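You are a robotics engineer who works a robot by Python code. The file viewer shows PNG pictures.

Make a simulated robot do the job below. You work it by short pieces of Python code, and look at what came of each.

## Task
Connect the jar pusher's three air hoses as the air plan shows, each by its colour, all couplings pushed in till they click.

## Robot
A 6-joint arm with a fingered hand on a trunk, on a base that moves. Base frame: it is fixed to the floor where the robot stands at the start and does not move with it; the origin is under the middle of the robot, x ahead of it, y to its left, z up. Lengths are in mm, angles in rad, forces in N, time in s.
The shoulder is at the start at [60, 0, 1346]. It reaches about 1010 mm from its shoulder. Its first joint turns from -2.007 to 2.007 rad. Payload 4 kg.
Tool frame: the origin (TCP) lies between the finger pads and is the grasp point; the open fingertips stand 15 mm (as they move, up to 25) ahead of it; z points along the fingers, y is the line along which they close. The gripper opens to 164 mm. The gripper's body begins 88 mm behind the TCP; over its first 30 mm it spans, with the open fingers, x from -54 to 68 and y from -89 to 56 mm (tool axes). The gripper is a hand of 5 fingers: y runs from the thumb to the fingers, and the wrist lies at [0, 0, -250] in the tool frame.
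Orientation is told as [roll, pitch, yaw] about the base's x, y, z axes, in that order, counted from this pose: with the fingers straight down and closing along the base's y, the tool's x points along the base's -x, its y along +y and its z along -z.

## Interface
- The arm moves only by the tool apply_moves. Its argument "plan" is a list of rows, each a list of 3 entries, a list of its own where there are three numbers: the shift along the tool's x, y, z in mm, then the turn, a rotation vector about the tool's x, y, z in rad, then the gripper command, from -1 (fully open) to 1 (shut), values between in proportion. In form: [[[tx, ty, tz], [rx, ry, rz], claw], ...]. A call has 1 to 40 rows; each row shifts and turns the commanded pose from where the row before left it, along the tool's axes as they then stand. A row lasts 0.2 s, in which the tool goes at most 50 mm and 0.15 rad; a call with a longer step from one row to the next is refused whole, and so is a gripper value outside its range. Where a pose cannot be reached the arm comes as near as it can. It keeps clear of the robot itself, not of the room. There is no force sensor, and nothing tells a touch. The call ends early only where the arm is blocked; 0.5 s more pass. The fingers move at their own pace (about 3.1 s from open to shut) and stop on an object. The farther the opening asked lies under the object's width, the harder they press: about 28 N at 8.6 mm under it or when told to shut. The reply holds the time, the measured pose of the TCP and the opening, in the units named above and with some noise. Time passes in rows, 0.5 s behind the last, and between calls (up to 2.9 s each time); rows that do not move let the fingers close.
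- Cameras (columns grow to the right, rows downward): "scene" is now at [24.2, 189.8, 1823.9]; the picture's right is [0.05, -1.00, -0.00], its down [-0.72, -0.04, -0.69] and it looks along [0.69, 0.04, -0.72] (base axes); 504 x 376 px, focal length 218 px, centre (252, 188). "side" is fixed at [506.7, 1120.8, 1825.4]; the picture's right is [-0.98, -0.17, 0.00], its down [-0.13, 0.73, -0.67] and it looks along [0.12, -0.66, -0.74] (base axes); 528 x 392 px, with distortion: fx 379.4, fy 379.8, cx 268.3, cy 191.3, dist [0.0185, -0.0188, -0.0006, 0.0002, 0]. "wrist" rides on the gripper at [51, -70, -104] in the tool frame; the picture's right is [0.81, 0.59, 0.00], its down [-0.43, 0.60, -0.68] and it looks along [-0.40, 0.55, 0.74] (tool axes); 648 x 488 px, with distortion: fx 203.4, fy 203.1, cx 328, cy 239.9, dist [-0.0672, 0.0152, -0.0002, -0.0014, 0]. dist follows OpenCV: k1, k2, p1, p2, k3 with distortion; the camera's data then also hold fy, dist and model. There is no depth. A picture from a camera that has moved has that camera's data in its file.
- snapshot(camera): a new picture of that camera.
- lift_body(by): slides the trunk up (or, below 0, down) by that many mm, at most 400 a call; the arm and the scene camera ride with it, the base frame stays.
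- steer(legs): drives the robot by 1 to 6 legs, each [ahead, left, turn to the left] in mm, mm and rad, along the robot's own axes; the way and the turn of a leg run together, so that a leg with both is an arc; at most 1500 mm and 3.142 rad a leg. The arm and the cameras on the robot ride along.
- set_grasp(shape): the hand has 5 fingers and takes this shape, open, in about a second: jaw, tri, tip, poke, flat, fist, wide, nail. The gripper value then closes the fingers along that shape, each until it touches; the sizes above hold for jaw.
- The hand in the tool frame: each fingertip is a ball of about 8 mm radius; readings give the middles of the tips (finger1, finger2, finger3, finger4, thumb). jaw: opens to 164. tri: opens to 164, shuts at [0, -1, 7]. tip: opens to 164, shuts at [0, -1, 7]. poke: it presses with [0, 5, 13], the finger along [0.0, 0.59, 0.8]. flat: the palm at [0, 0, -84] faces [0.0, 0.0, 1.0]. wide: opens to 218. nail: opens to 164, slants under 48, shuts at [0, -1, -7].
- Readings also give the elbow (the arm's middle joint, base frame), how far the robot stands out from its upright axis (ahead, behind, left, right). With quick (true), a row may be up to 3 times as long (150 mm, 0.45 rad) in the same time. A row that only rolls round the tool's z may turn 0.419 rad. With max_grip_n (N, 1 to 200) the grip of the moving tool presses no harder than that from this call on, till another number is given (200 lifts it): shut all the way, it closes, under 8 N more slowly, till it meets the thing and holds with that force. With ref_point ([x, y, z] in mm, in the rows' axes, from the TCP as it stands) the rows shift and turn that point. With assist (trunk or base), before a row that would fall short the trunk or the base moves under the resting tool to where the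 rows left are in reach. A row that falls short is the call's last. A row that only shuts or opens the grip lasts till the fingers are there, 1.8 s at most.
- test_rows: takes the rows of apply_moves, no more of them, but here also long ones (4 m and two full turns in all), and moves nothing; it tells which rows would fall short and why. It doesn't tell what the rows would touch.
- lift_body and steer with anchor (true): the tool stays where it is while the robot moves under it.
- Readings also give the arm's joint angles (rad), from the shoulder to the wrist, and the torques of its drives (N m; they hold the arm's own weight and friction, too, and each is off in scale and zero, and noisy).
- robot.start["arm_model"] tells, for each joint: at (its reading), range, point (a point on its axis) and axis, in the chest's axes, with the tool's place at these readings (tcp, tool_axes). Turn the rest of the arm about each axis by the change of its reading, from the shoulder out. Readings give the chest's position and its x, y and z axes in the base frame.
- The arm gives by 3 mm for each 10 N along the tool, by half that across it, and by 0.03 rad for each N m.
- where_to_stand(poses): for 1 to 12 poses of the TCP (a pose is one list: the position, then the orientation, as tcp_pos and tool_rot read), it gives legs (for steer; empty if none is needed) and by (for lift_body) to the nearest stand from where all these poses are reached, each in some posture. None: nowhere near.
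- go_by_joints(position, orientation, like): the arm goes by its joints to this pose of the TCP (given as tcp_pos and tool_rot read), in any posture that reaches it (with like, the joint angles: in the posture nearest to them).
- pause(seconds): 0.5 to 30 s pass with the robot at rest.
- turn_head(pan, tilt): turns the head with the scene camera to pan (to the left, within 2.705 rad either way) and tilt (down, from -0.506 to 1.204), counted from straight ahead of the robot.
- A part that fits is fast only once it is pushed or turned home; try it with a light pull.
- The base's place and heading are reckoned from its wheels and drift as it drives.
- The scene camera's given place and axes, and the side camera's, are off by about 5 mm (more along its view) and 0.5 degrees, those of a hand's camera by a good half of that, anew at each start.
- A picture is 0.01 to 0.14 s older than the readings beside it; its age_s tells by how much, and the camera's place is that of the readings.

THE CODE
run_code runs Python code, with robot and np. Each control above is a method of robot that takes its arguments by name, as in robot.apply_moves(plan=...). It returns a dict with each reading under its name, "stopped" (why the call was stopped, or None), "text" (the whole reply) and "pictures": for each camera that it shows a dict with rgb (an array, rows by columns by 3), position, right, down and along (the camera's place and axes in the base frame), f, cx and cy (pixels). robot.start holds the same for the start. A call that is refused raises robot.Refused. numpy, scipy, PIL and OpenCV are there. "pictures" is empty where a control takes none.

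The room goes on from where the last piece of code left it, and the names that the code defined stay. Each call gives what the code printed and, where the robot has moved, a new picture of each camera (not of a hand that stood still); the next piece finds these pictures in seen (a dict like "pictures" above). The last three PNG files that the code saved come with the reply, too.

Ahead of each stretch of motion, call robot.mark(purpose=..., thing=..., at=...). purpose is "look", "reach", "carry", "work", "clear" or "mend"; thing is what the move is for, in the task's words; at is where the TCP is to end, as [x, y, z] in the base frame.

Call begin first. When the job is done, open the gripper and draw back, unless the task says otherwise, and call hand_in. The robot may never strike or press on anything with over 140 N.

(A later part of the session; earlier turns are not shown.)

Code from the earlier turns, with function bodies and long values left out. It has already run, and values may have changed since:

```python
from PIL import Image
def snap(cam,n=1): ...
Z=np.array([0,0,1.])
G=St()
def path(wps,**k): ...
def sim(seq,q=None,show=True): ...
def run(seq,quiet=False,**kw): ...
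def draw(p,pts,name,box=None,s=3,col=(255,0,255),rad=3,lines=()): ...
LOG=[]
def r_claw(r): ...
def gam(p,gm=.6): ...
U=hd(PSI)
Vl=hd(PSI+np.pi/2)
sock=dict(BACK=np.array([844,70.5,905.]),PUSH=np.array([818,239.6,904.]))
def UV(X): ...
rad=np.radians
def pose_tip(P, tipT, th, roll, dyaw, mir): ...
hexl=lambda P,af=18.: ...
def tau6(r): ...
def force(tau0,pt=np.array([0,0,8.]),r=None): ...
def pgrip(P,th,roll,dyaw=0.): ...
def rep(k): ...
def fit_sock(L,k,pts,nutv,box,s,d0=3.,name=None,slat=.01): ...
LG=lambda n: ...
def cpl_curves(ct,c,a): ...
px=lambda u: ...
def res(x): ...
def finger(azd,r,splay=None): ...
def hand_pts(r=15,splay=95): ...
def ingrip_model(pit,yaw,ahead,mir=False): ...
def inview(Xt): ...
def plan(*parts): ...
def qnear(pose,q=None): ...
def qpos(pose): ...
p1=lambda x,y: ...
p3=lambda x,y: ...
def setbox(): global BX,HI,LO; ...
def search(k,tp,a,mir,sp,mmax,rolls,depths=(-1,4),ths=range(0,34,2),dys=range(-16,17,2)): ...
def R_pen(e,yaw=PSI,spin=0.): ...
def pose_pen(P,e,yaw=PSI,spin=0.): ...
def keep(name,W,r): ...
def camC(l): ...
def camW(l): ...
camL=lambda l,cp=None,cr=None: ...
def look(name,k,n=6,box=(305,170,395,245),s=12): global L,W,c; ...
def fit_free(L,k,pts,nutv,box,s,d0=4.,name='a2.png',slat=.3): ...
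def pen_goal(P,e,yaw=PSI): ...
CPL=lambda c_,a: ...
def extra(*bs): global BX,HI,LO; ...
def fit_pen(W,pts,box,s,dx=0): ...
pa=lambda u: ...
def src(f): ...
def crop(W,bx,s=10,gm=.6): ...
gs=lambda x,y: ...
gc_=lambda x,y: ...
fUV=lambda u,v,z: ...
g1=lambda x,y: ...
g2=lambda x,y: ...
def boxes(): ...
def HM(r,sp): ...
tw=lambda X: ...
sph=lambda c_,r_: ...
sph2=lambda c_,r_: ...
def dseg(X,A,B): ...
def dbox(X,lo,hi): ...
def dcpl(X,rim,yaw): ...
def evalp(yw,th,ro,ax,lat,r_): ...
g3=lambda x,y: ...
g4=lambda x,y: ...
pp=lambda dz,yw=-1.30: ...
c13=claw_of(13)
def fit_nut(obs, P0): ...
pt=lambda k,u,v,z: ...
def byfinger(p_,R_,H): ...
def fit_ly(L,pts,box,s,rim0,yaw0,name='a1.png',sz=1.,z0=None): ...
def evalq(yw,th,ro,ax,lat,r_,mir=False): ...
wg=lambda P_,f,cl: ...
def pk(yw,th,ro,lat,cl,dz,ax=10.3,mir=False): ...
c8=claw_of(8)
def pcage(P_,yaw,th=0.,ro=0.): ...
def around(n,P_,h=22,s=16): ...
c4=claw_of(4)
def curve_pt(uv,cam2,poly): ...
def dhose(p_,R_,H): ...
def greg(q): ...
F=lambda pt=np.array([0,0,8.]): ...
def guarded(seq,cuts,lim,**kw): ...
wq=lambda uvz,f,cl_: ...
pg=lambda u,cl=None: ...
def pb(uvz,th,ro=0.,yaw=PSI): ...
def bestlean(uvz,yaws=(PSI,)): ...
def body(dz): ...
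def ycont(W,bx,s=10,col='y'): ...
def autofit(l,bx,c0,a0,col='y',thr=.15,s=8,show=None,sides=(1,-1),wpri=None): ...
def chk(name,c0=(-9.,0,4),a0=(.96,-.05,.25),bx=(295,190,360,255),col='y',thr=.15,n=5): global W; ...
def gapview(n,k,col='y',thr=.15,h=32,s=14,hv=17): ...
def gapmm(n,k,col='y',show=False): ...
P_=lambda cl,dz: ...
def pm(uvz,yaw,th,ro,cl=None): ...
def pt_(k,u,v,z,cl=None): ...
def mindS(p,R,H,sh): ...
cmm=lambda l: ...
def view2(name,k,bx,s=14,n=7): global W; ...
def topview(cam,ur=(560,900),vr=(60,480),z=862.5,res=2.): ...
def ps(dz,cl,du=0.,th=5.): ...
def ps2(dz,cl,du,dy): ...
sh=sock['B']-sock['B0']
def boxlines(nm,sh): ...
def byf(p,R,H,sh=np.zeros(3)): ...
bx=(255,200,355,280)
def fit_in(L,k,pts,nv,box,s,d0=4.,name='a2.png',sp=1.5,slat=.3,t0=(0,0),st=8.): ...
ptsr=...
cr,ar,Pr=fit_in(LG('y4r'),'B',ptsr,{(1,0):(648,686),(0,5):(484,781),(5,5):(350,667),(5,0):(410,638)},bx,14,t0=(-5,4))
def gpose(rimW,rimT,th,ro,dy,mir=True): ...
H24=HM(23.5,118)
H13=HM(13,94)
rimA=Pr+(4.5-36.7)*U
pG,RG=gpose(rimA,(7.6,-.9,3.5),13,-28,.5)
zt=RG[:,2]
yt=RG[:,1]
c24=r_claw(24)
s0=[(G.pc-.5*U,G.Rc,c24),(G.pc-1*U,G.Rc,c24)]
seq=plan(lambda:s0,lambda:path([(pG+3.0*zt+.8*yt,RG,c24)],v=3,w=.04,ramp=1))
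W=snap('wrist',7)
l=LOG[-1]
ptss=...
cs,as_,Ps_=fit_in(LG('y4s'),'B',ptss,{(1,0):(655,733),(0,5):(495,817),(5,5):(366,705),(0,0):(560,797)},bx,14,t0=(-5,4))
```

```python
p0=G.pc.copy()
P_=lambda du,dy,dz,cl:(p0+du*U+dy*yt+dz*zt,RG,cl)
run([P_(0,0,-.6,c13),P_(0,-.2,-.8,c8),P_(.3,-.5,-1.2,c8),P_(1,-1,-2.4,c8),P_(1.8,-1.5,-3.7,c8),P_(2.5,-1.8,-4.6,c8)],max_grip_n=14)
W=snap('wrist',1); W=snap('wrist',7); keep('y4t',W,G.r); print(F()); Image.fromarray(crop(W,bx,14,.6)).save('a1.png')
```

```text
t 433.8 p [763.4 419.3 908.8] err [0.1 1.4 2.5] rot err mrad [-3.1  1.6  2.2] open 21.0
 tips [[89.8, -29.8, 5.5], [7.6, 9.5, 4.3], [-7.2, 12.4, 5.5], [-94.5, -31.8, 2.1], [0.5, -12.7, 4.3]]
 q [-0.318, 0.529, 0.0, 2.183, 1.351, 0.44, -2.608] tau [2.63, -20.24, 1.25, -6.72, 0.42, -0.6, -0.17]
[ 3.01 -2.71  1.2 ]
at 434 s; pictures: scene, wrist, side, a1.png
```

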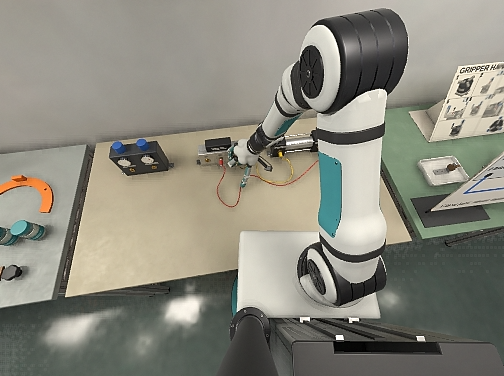

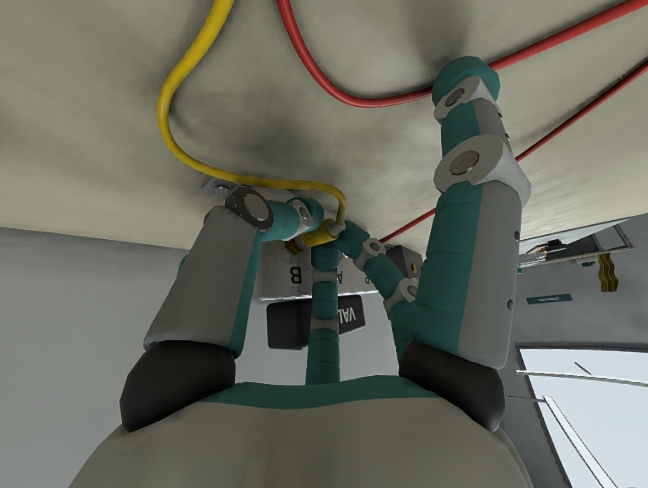

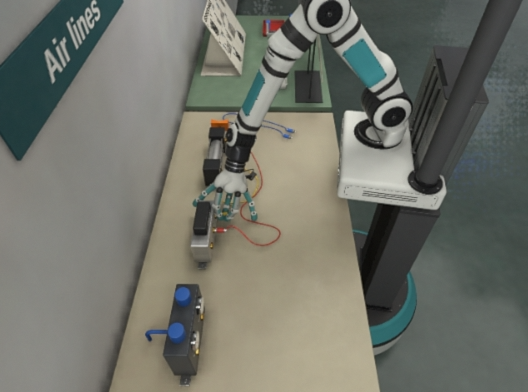

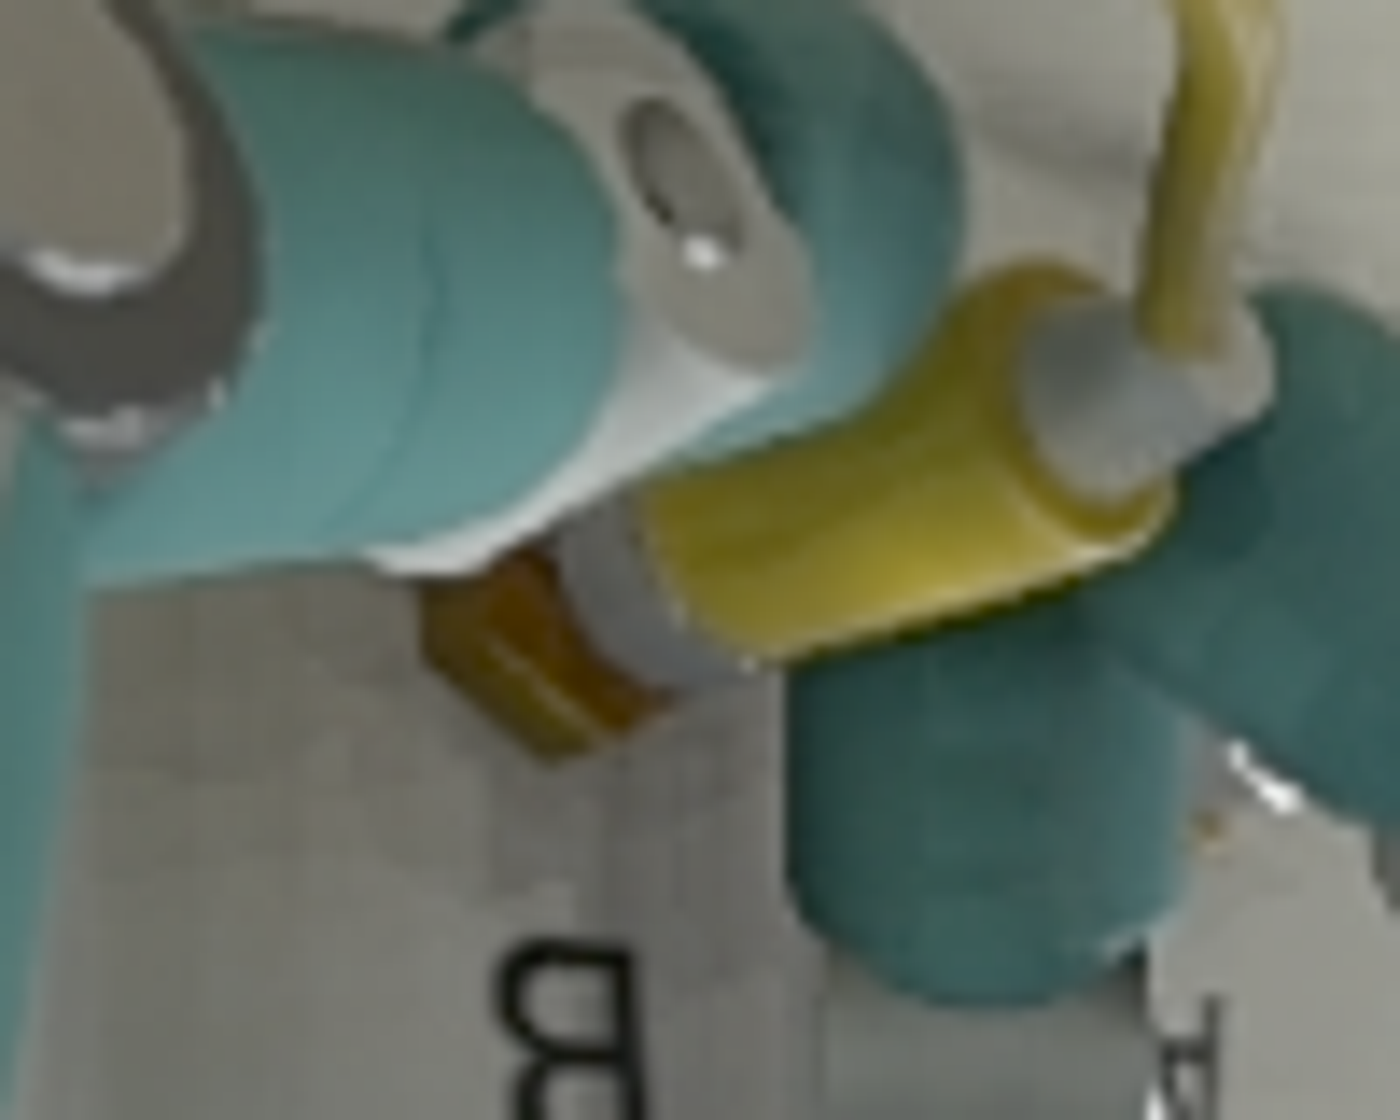

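```python
ptst={'s':[(820,650),(920,618),(1020,587),(1110,558),(960,292)],'front':[(645,500),(660,570),(700,630),(750,660)],'rim':[(975,340),(985,420),(1025,500),(1075,545),(1035,258),(1175,500)],'collar':[(556,545),(575,610),(620,670),(680,690)],'bbase':[(1020,370),(1040,450),(1100,497)]}
ct_,at_,Pt_=fit_in(LG('y4t'),'B',ptst,{(0,5):(547,768),(5,5):(422,645),(0,0):(610,742)},bx,14,t0=(0,0),st=10)
```

```text
y4t depth 4.8 dir [ 3.95 -3.44] shift [ 0.65 -1.54  1.43] rim tool [ 7.87 -1.34 -0.13] a tool [-0.95  0.04  0.31] cost 10.6
at 434 s; pictures: a2.png
```

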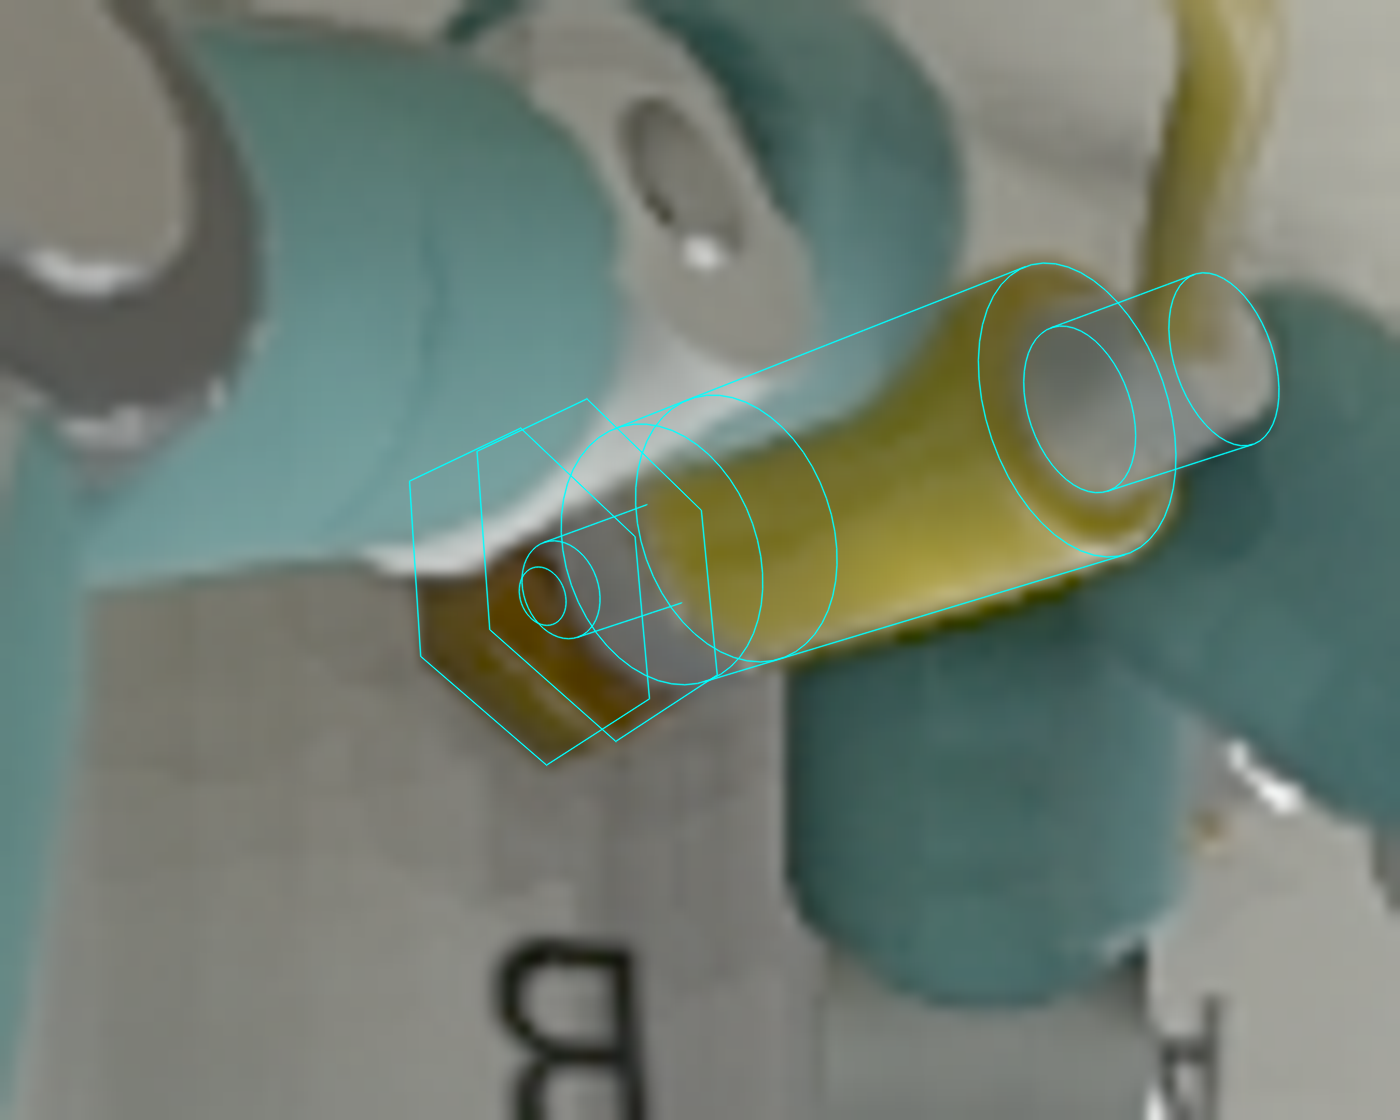

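```python
robot.mark(purpose='work',thing='yellow coupling into valve port B',at=P_(15,-.6,-1.6,c4)[0].tolist())
run([P_(2.8,-1.2,-3.2,c8),P_(3.4,-.6,-1.8,c8),P_(4.6,-.5,-1.5,c4),P_(6,-.5,-1.5,c4),P_(7,-.5,-1.5,c4)],max_grip_n=22)
W=snap('wrist',1); W=snap('wrist',7); keep('y4u',W,G.r); print(F()); Image.fromarray(crop(W,bx,14,.6)).save('a1.png')
```

```text
t 435.1 p [764.5 421.6 907.4] err [-3.5  0.4  3.1] rot err mrad [-4.2  4.6  2. ] open 20.1
 tips [[88.1, -28.7, 5.3], [7.0, 10.1, 3.6], [-5.9, 10.6, 3.8], [-89.2, -28.8, 5.1], [0.5, -12.7, 4.3]]
 q [-0.321, 0.538, 0.0, 2.171, 1.344, 0.438, -2.595] tau [2.63, -22.79, 0.87, -10.33, 1.18, -0.95, -0.16]
[ 9.34 -0.47  1.58]
at 435 s; pictures: scene, wrist, side, a1.png
```

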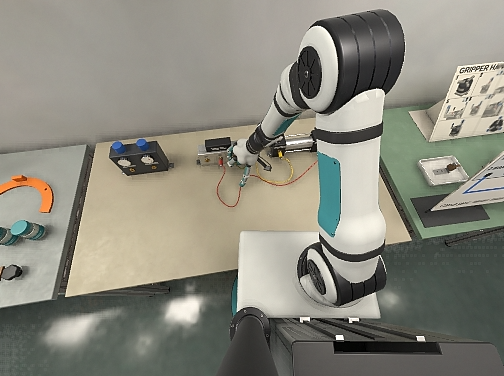

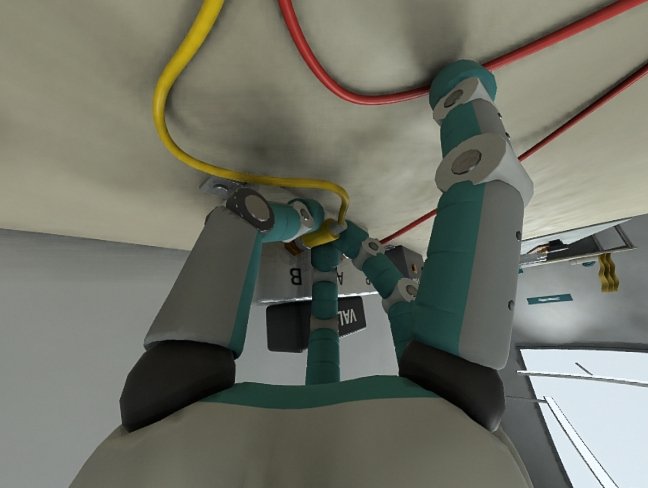

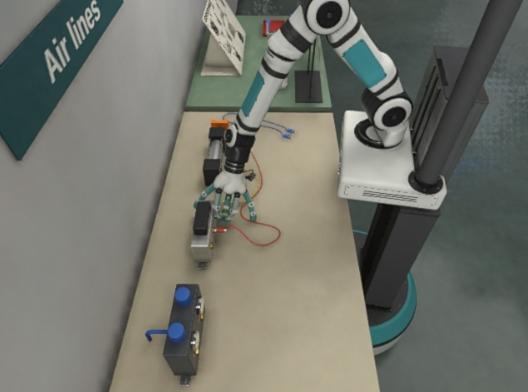

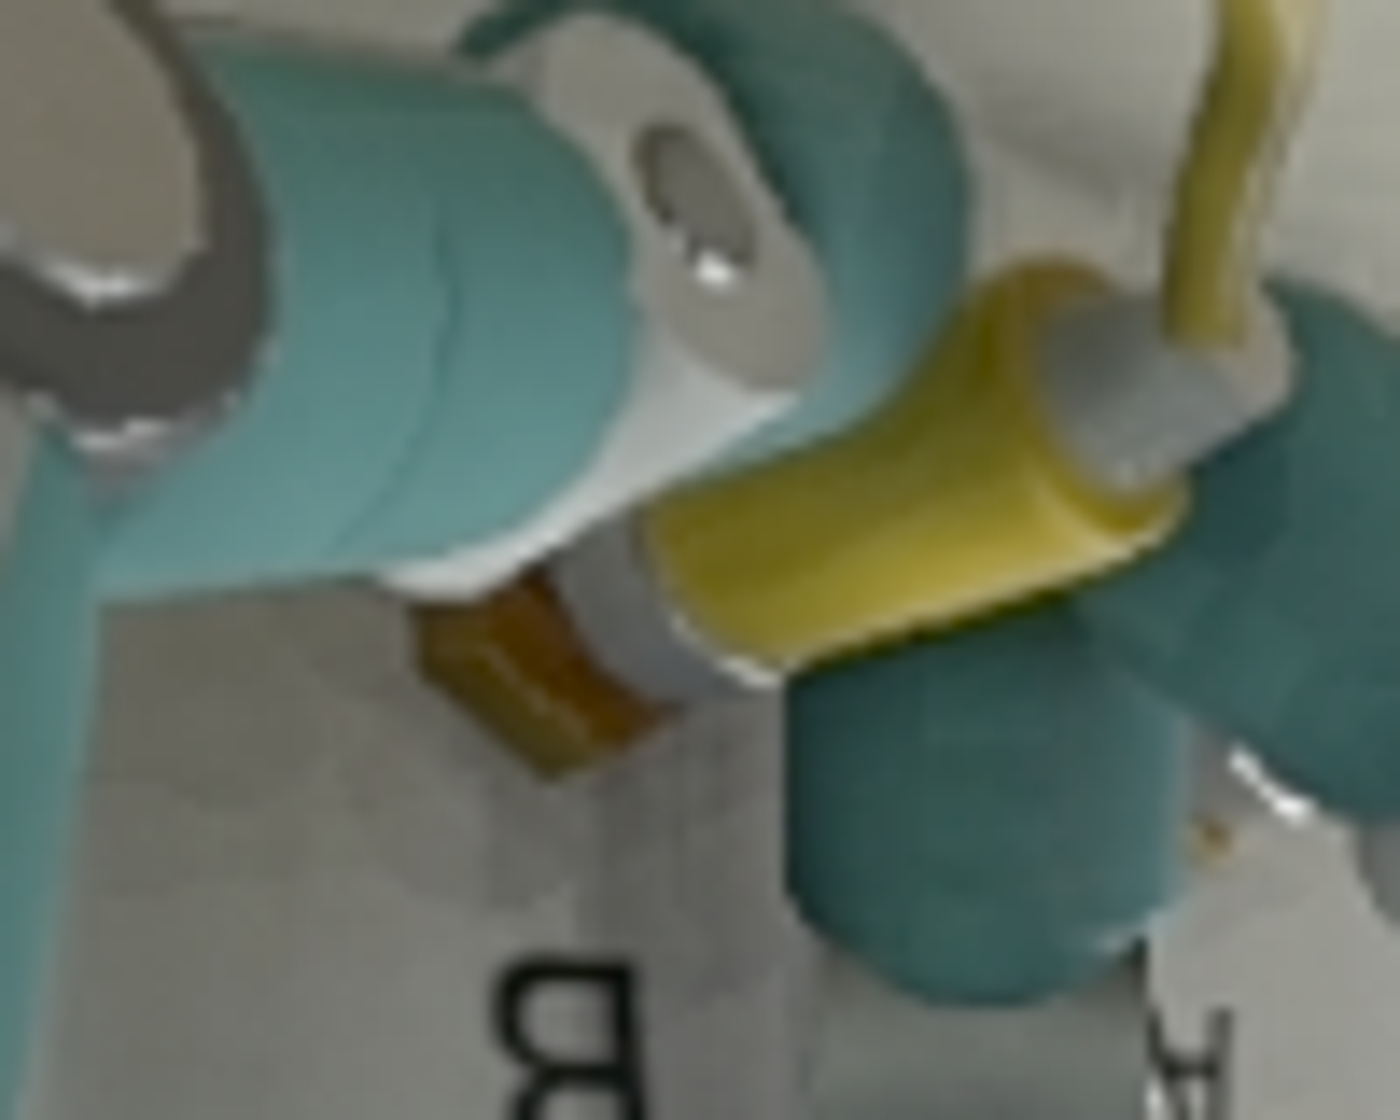

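```python
ptsu={'s':[(830,657),(930,622),(1030,588),(1120,556),(975,290)],'front':[(645,520),(662,585),(705,645),(760,680)],'rim':[(990,335),(1000,415),(1040,495),(1090,542),(1050,258),(1188,495)],'collar':[(552,570),(575,630),(620,685),(675,703)],'bbase':[(1033,360),(1058,440),(1120,492)]}
cu,au,Pu=fit_in(LG('y4u'),'B',ptsu,{(0,5):(550,782),(5,5):(418,657),(0,0):(615,757)},bx,14,t0=(0,0),st=10)
wd=np.degrees(UV(au)[1:])
if np.linalg.norm(wd)<4.5:
    cv=np.clip(wd*0.4,-1.5,1.5); off_=cv[0]*Vl+cv[1]*Z; print('lateral fix',cv)
    p0=p0+off_
    run([P_(8.5,-.5,-1.5,c4),P_(10.5,-.5,-1.5,c4),P_(12.5,-.5,-1.5,c4),P_(14.5,-.5,-1.5,c4),P_(15.5,-.5,-1.5,c4)],max_grip_n=22)
    W=snap('wrist',1); W=snap('wrist',7); keep('y4v',W,G.r); print(F()); Image.fromarray(crop(W,bx,14,.6)).save('a1.png')
```

```text
y4u depth 5.9 dir [ 2.29 -1.82] shift [ 2.83 -1.84  1.21] rim tool [ 9.39 -2.53 -2.16] a tool [-0.96  0.03  0.27] cost 12.3
lateral fix [ 0.91 -0.73]
t 436.3 p [769.  423.9 907.5] err [-7.2  0.4  4. ] rot err mrad [-5.  -0.5  3.8] open 19.8
 tips [[88.1, -28.7, 5.3], [8.0, 8.5, 4.1], [-4.1, 11.2, 2.3], [-89.2, -28.8, 5.1], [0.5, -12.7, 4.3]]
 q [-0.323, 0.55, 0.0, 2.155, 1.34, 0.438, -2.592] tau [2.71, -24.12, 0.77, -14.37, 1.88, -1.47, -0.08]
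[16.92  2.61 -0.66]
at 436 s; pictures: scene, wrist, side, a2.png, a1.png
```

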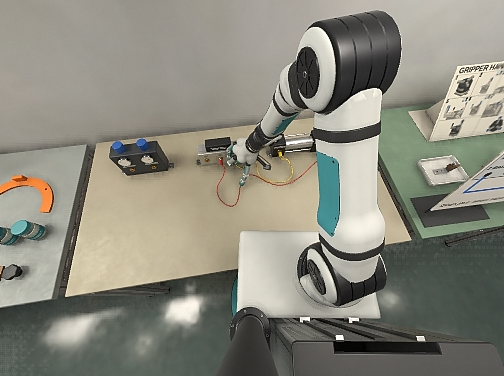

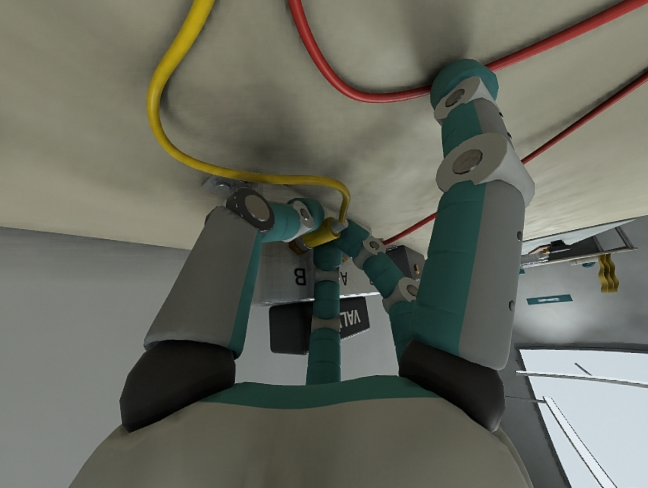

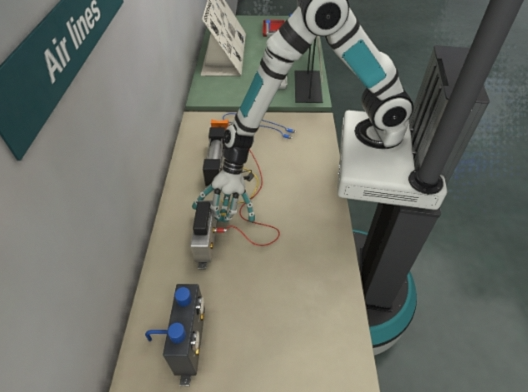

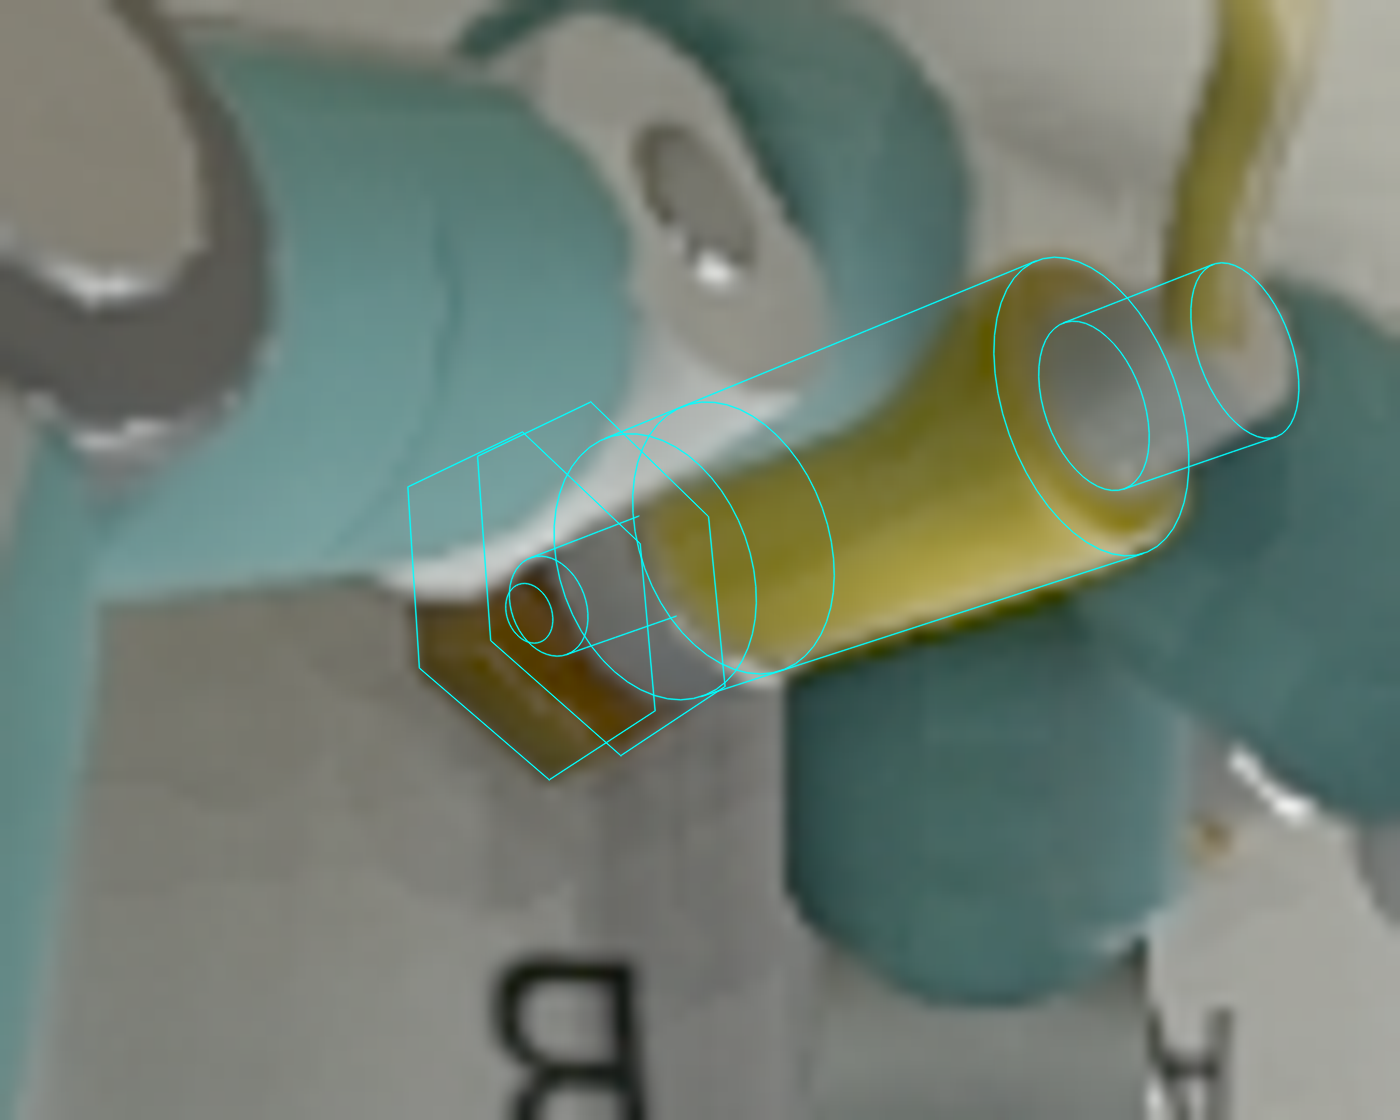

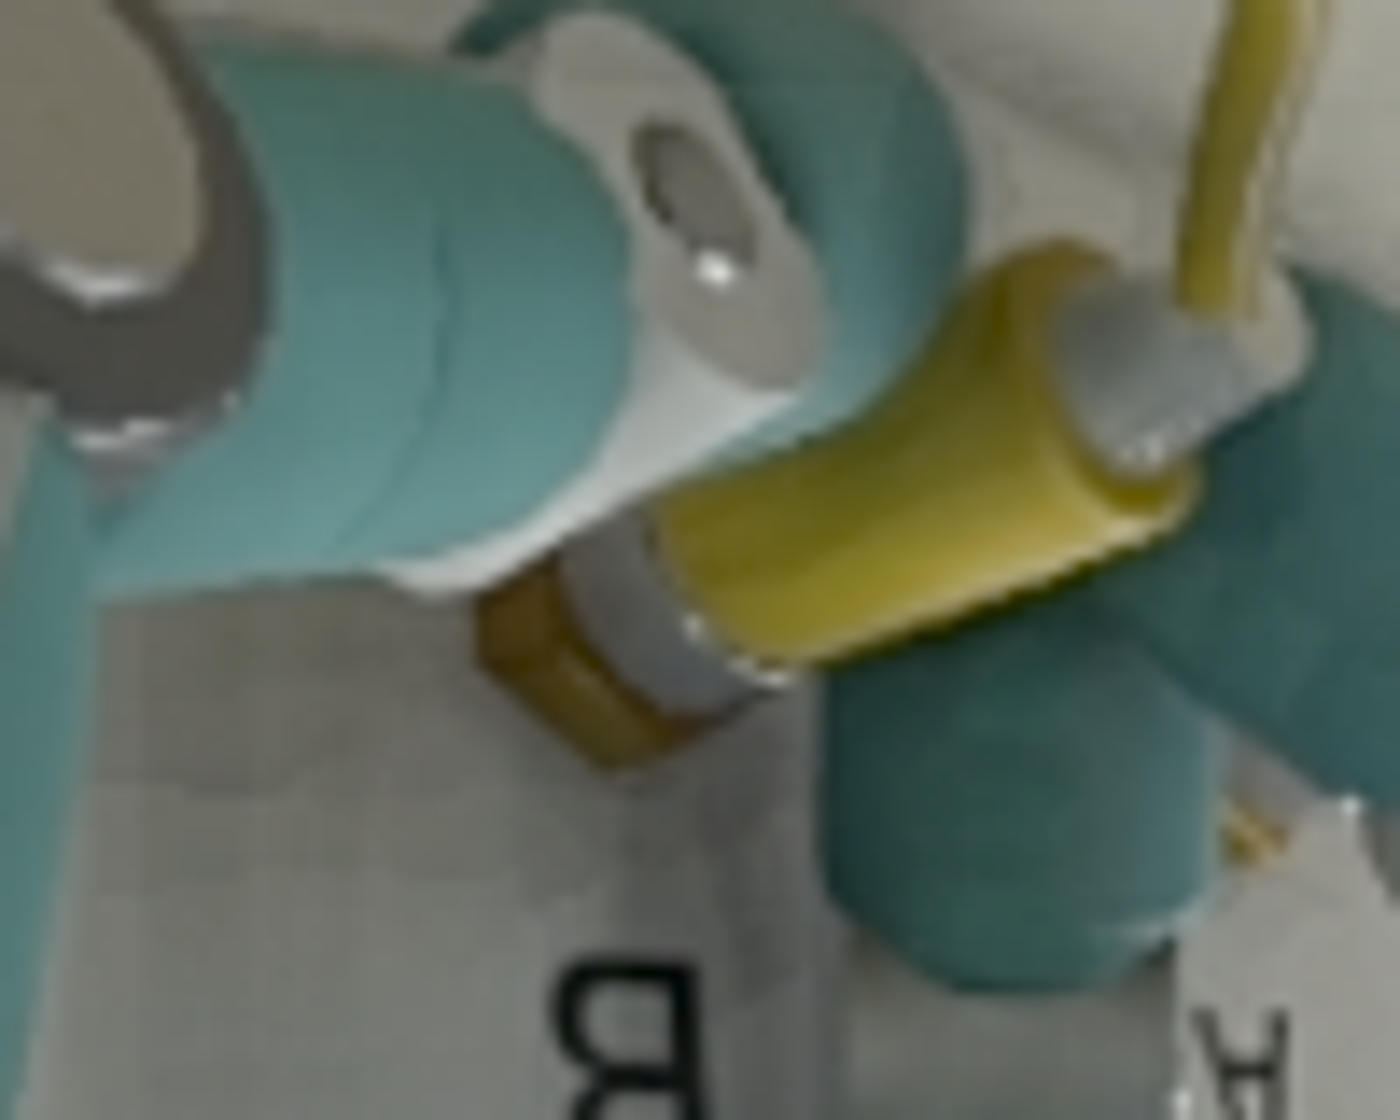

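```python
ptsv={'s':[(850,652),(950,612),(1050,570),(1130,537),(970,285)],'front':[(658,510),(675,575),(720,640),(775,672)],'rim':[(1005,315),(1015,395),(1055,475),(1105,520),(1062,240),(1200,475)],'collar':[(556,560),(585,630),(635,690),(700,714)],'bbase':[(1050,340),(1075,420),(1135,475)]}
cv_,av,Pv=fit_in(LG('y4v'),'B',ptsv,{(0,5):(610,772),(5,5):(476,657),(0,0):(678,748)},bx,14,t0=(0,0),st=10,d0=9,sp=3)
```

```text
y4v depth 9.5 dir [1.73 0.84] shift [ 7.35 -0.84  1.15] rim tool [10.07 -2.5  -1.34] a tool [-0.97  0.04  0.23] cost 13.6
at 436 s; pictures: a2.png
```

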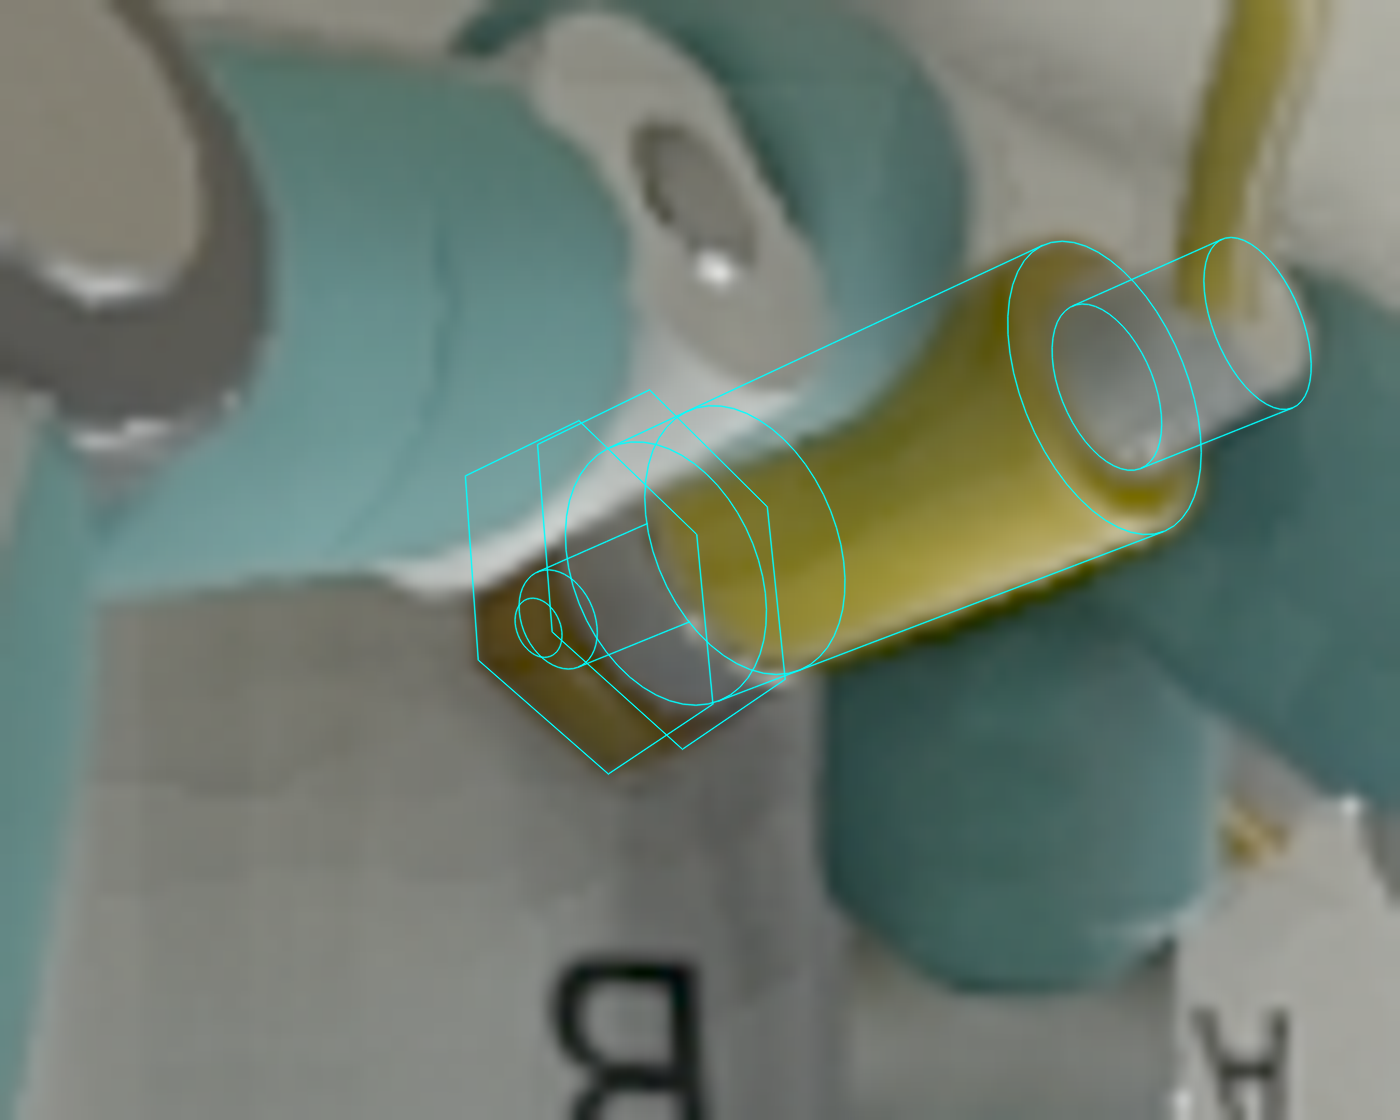

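```python
b3=(282,228,322,262)
run([P_(16.8,-.8,-2,c4),P_(17.6,-.8,-2,c4)],max_grip_n=22,quiet=True)
W=snap('wrist',1); W=snap('wrist',7); keep('y4w',W,G.r); print(F())
run(path([P_(3.2,-.8,-2,c4)],v=4,ramp=1),max_grip_n=22)
W=snap('wrist',1); W=snap('wrist',7); keep('y4x',W,G.r); print(F())
ims=[crop(LG(n)['W'],b3,18,.45) for n in ('y4u','y4v','y4w','y4x')]
Image.fromarray(np.vstack([np.hstack(ims[:2]),np.hstack(ims[2:])])).save('a1.png')
```

```text
[20.03  2.31  1.96]
t 438.1 p [768.2 422.6 906.2] err [4.1 1.6 2.4] rot err mrad [-3.8 -5.4 -1. ] open 19.7
 tips [[88.7, -28.7, 4.6], [6.8, 10.6, 4.4], [-5.2, 10.5, 4.4], [-89.2, -28.8, 5.1], [0.5, -12.7, 4.3]]
 q [-0.321, 0.539, 0.0, 2.171, 1.365, 0.435, -2.616] tau [0.05, -18.83, 0.94, -2.7, -0.07, 0.39, -0.2]
[-3.09 -0.84 -0.11]
at 438 s; pictures: scene, wrist, side, a1.png
```

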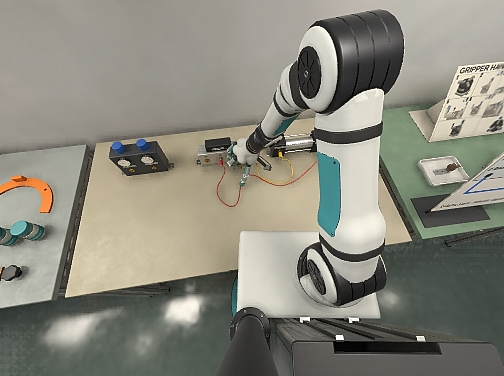

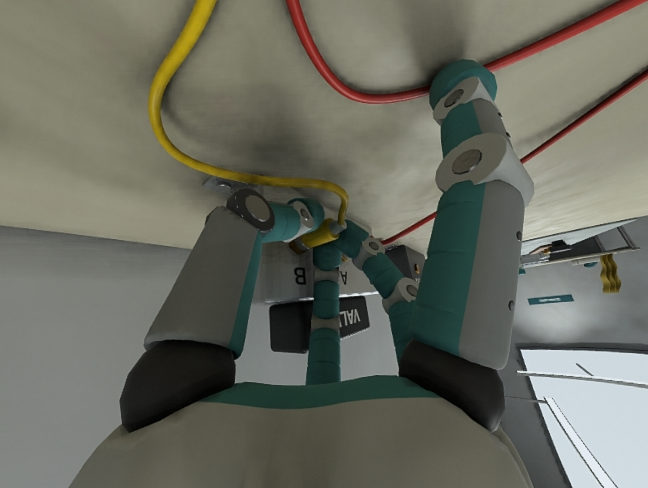

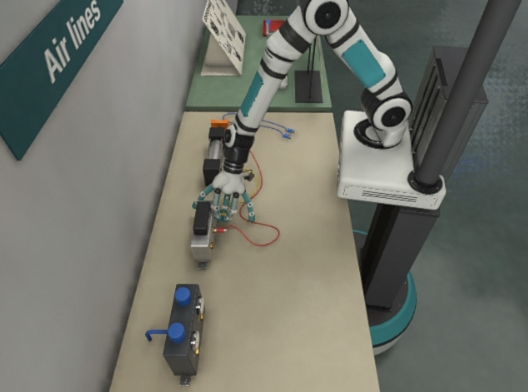

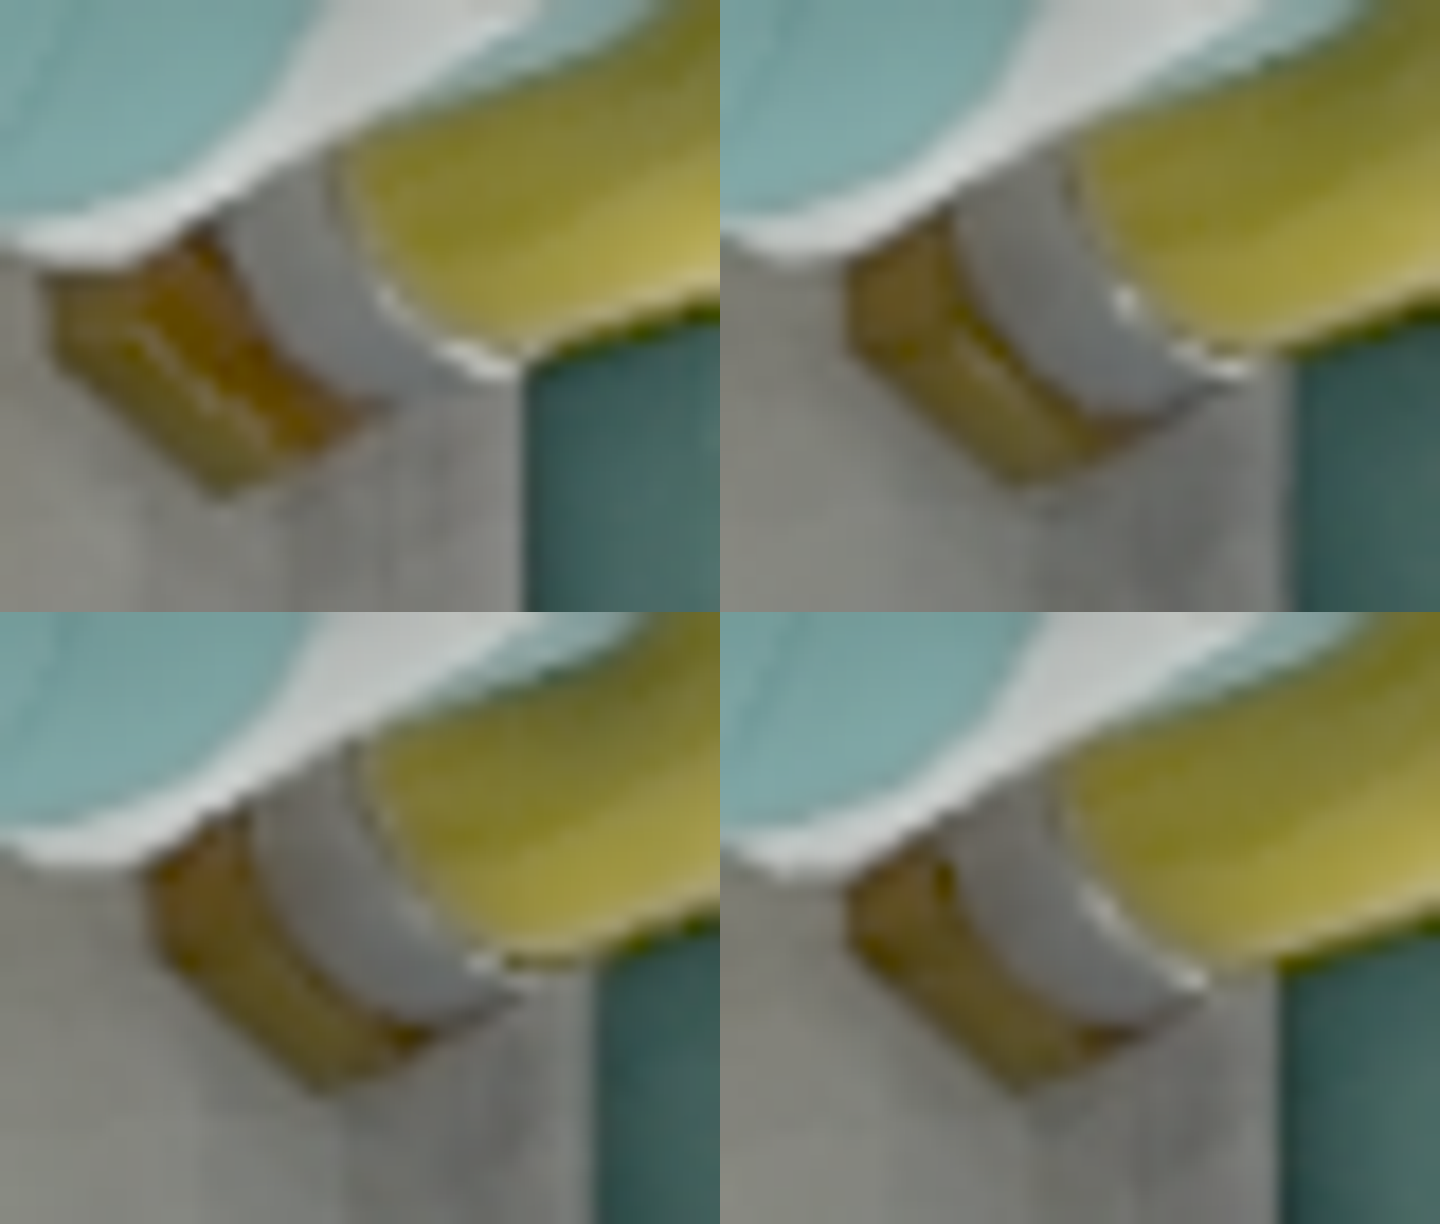

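```python
st=robot.start['pictures'] if 'pictures' in robot.start else None
print(st.keys() if st else robot.start.keys())
Image.fromarray(st['scene']['rgb']).resize((1512,1128),Image.BICUBIC).save('a1.png')
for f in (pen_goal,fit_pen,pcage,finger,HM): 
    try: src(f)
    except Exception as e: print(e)
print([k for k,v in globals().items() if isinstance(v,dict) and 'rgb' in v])
for n in ['r2f','r2g','r2k','r2l','r2m','r2n','r2o','r2p','r2q','r2r','r2s','r2t','r2u','r2v','r2w']:
    l=LG(n); print(n,np.round(UV(l['pc']),1),'z',np.round(UV(l['Rc'][:,2]),2),'y',np.round(UV(l['Rc'][:,1]),2),l['tips'][[1,2,4]].tolist(),np.round(l['q'],2))
```

```text
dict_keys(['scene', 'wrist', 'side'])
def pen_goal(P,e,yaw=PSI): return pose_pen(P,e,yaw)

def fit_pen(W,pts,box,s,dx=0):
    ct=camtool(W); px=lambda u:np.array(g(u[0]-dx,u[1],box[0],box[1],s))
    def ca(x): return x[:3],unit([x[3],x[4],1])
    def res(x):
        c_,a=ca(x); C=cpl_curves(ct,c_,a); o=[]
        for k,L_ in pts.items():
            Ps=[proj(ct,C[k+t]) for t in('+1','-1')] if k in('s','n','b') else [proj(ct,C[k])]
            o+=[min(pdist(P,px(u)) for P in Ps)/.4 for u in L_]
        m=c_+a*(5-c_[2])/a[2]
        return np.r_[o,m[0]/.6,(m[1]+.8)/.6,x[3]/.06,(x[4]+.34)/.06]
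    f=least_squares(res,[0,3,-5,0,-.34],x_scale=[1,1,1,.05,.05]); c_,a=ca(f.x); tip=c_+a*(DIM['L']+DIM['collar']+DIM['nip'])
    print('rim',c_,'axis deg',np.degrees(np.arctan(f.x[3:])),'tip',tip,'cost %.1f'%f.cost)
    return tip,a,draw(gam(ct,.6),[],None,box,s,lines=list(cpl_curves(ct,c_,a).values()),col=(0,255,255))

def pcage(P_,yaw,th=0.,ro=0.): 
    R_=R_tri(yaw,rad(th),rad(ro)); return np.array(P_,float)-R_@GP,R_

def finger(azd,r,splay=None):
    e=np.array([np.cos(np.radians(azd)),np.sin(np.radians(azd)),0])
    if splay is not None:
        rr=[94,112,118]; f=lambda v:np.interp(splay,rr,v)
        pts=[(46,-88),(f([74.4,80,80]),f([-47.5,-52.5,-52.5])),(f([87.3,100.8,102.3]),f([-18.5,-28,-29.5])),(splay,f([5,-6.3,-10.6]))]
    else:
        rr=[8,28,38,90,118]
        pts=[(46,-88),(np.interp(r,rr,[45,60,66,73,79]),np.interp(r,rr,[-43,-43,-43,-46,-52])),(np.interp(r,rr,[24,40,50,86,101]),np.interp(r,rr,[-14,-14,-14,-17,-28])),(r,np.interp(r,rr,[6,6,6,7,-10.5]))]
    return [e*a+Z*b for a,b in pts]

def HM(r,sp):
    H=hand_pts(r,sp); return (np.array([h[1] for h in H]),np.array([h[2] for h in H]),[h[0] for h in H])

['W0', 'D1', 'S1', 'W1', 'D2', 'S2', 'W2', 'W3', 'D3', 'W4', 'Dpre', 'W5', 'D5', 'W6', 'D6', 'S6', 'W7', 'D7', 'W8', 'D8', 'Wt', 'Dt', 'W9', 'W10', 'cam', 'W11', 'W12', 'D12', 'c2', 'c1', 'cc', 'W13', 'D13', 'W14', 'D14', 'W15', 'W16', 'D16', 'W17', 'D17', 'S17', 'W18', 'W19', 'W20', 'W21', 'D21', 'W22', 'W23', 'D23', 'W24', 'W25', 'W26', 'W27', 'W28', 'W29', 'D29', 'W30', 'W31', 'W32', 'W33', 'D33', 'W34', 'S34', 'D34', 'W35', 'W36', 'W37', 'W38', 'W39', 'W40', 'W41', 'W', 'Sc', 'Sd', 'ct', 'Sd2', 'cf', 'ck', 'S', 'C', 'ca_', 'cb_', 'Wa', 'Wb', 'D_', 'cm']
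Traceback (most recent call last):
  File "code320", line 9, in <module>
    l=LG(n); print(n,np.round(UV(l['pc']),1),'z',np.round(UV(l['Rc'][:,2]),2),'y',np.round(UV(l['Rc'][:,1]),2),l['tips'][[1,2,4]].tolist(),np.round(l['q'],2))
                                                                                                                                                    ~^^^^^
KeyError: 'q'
at 438 s; pictures: a1.png
```

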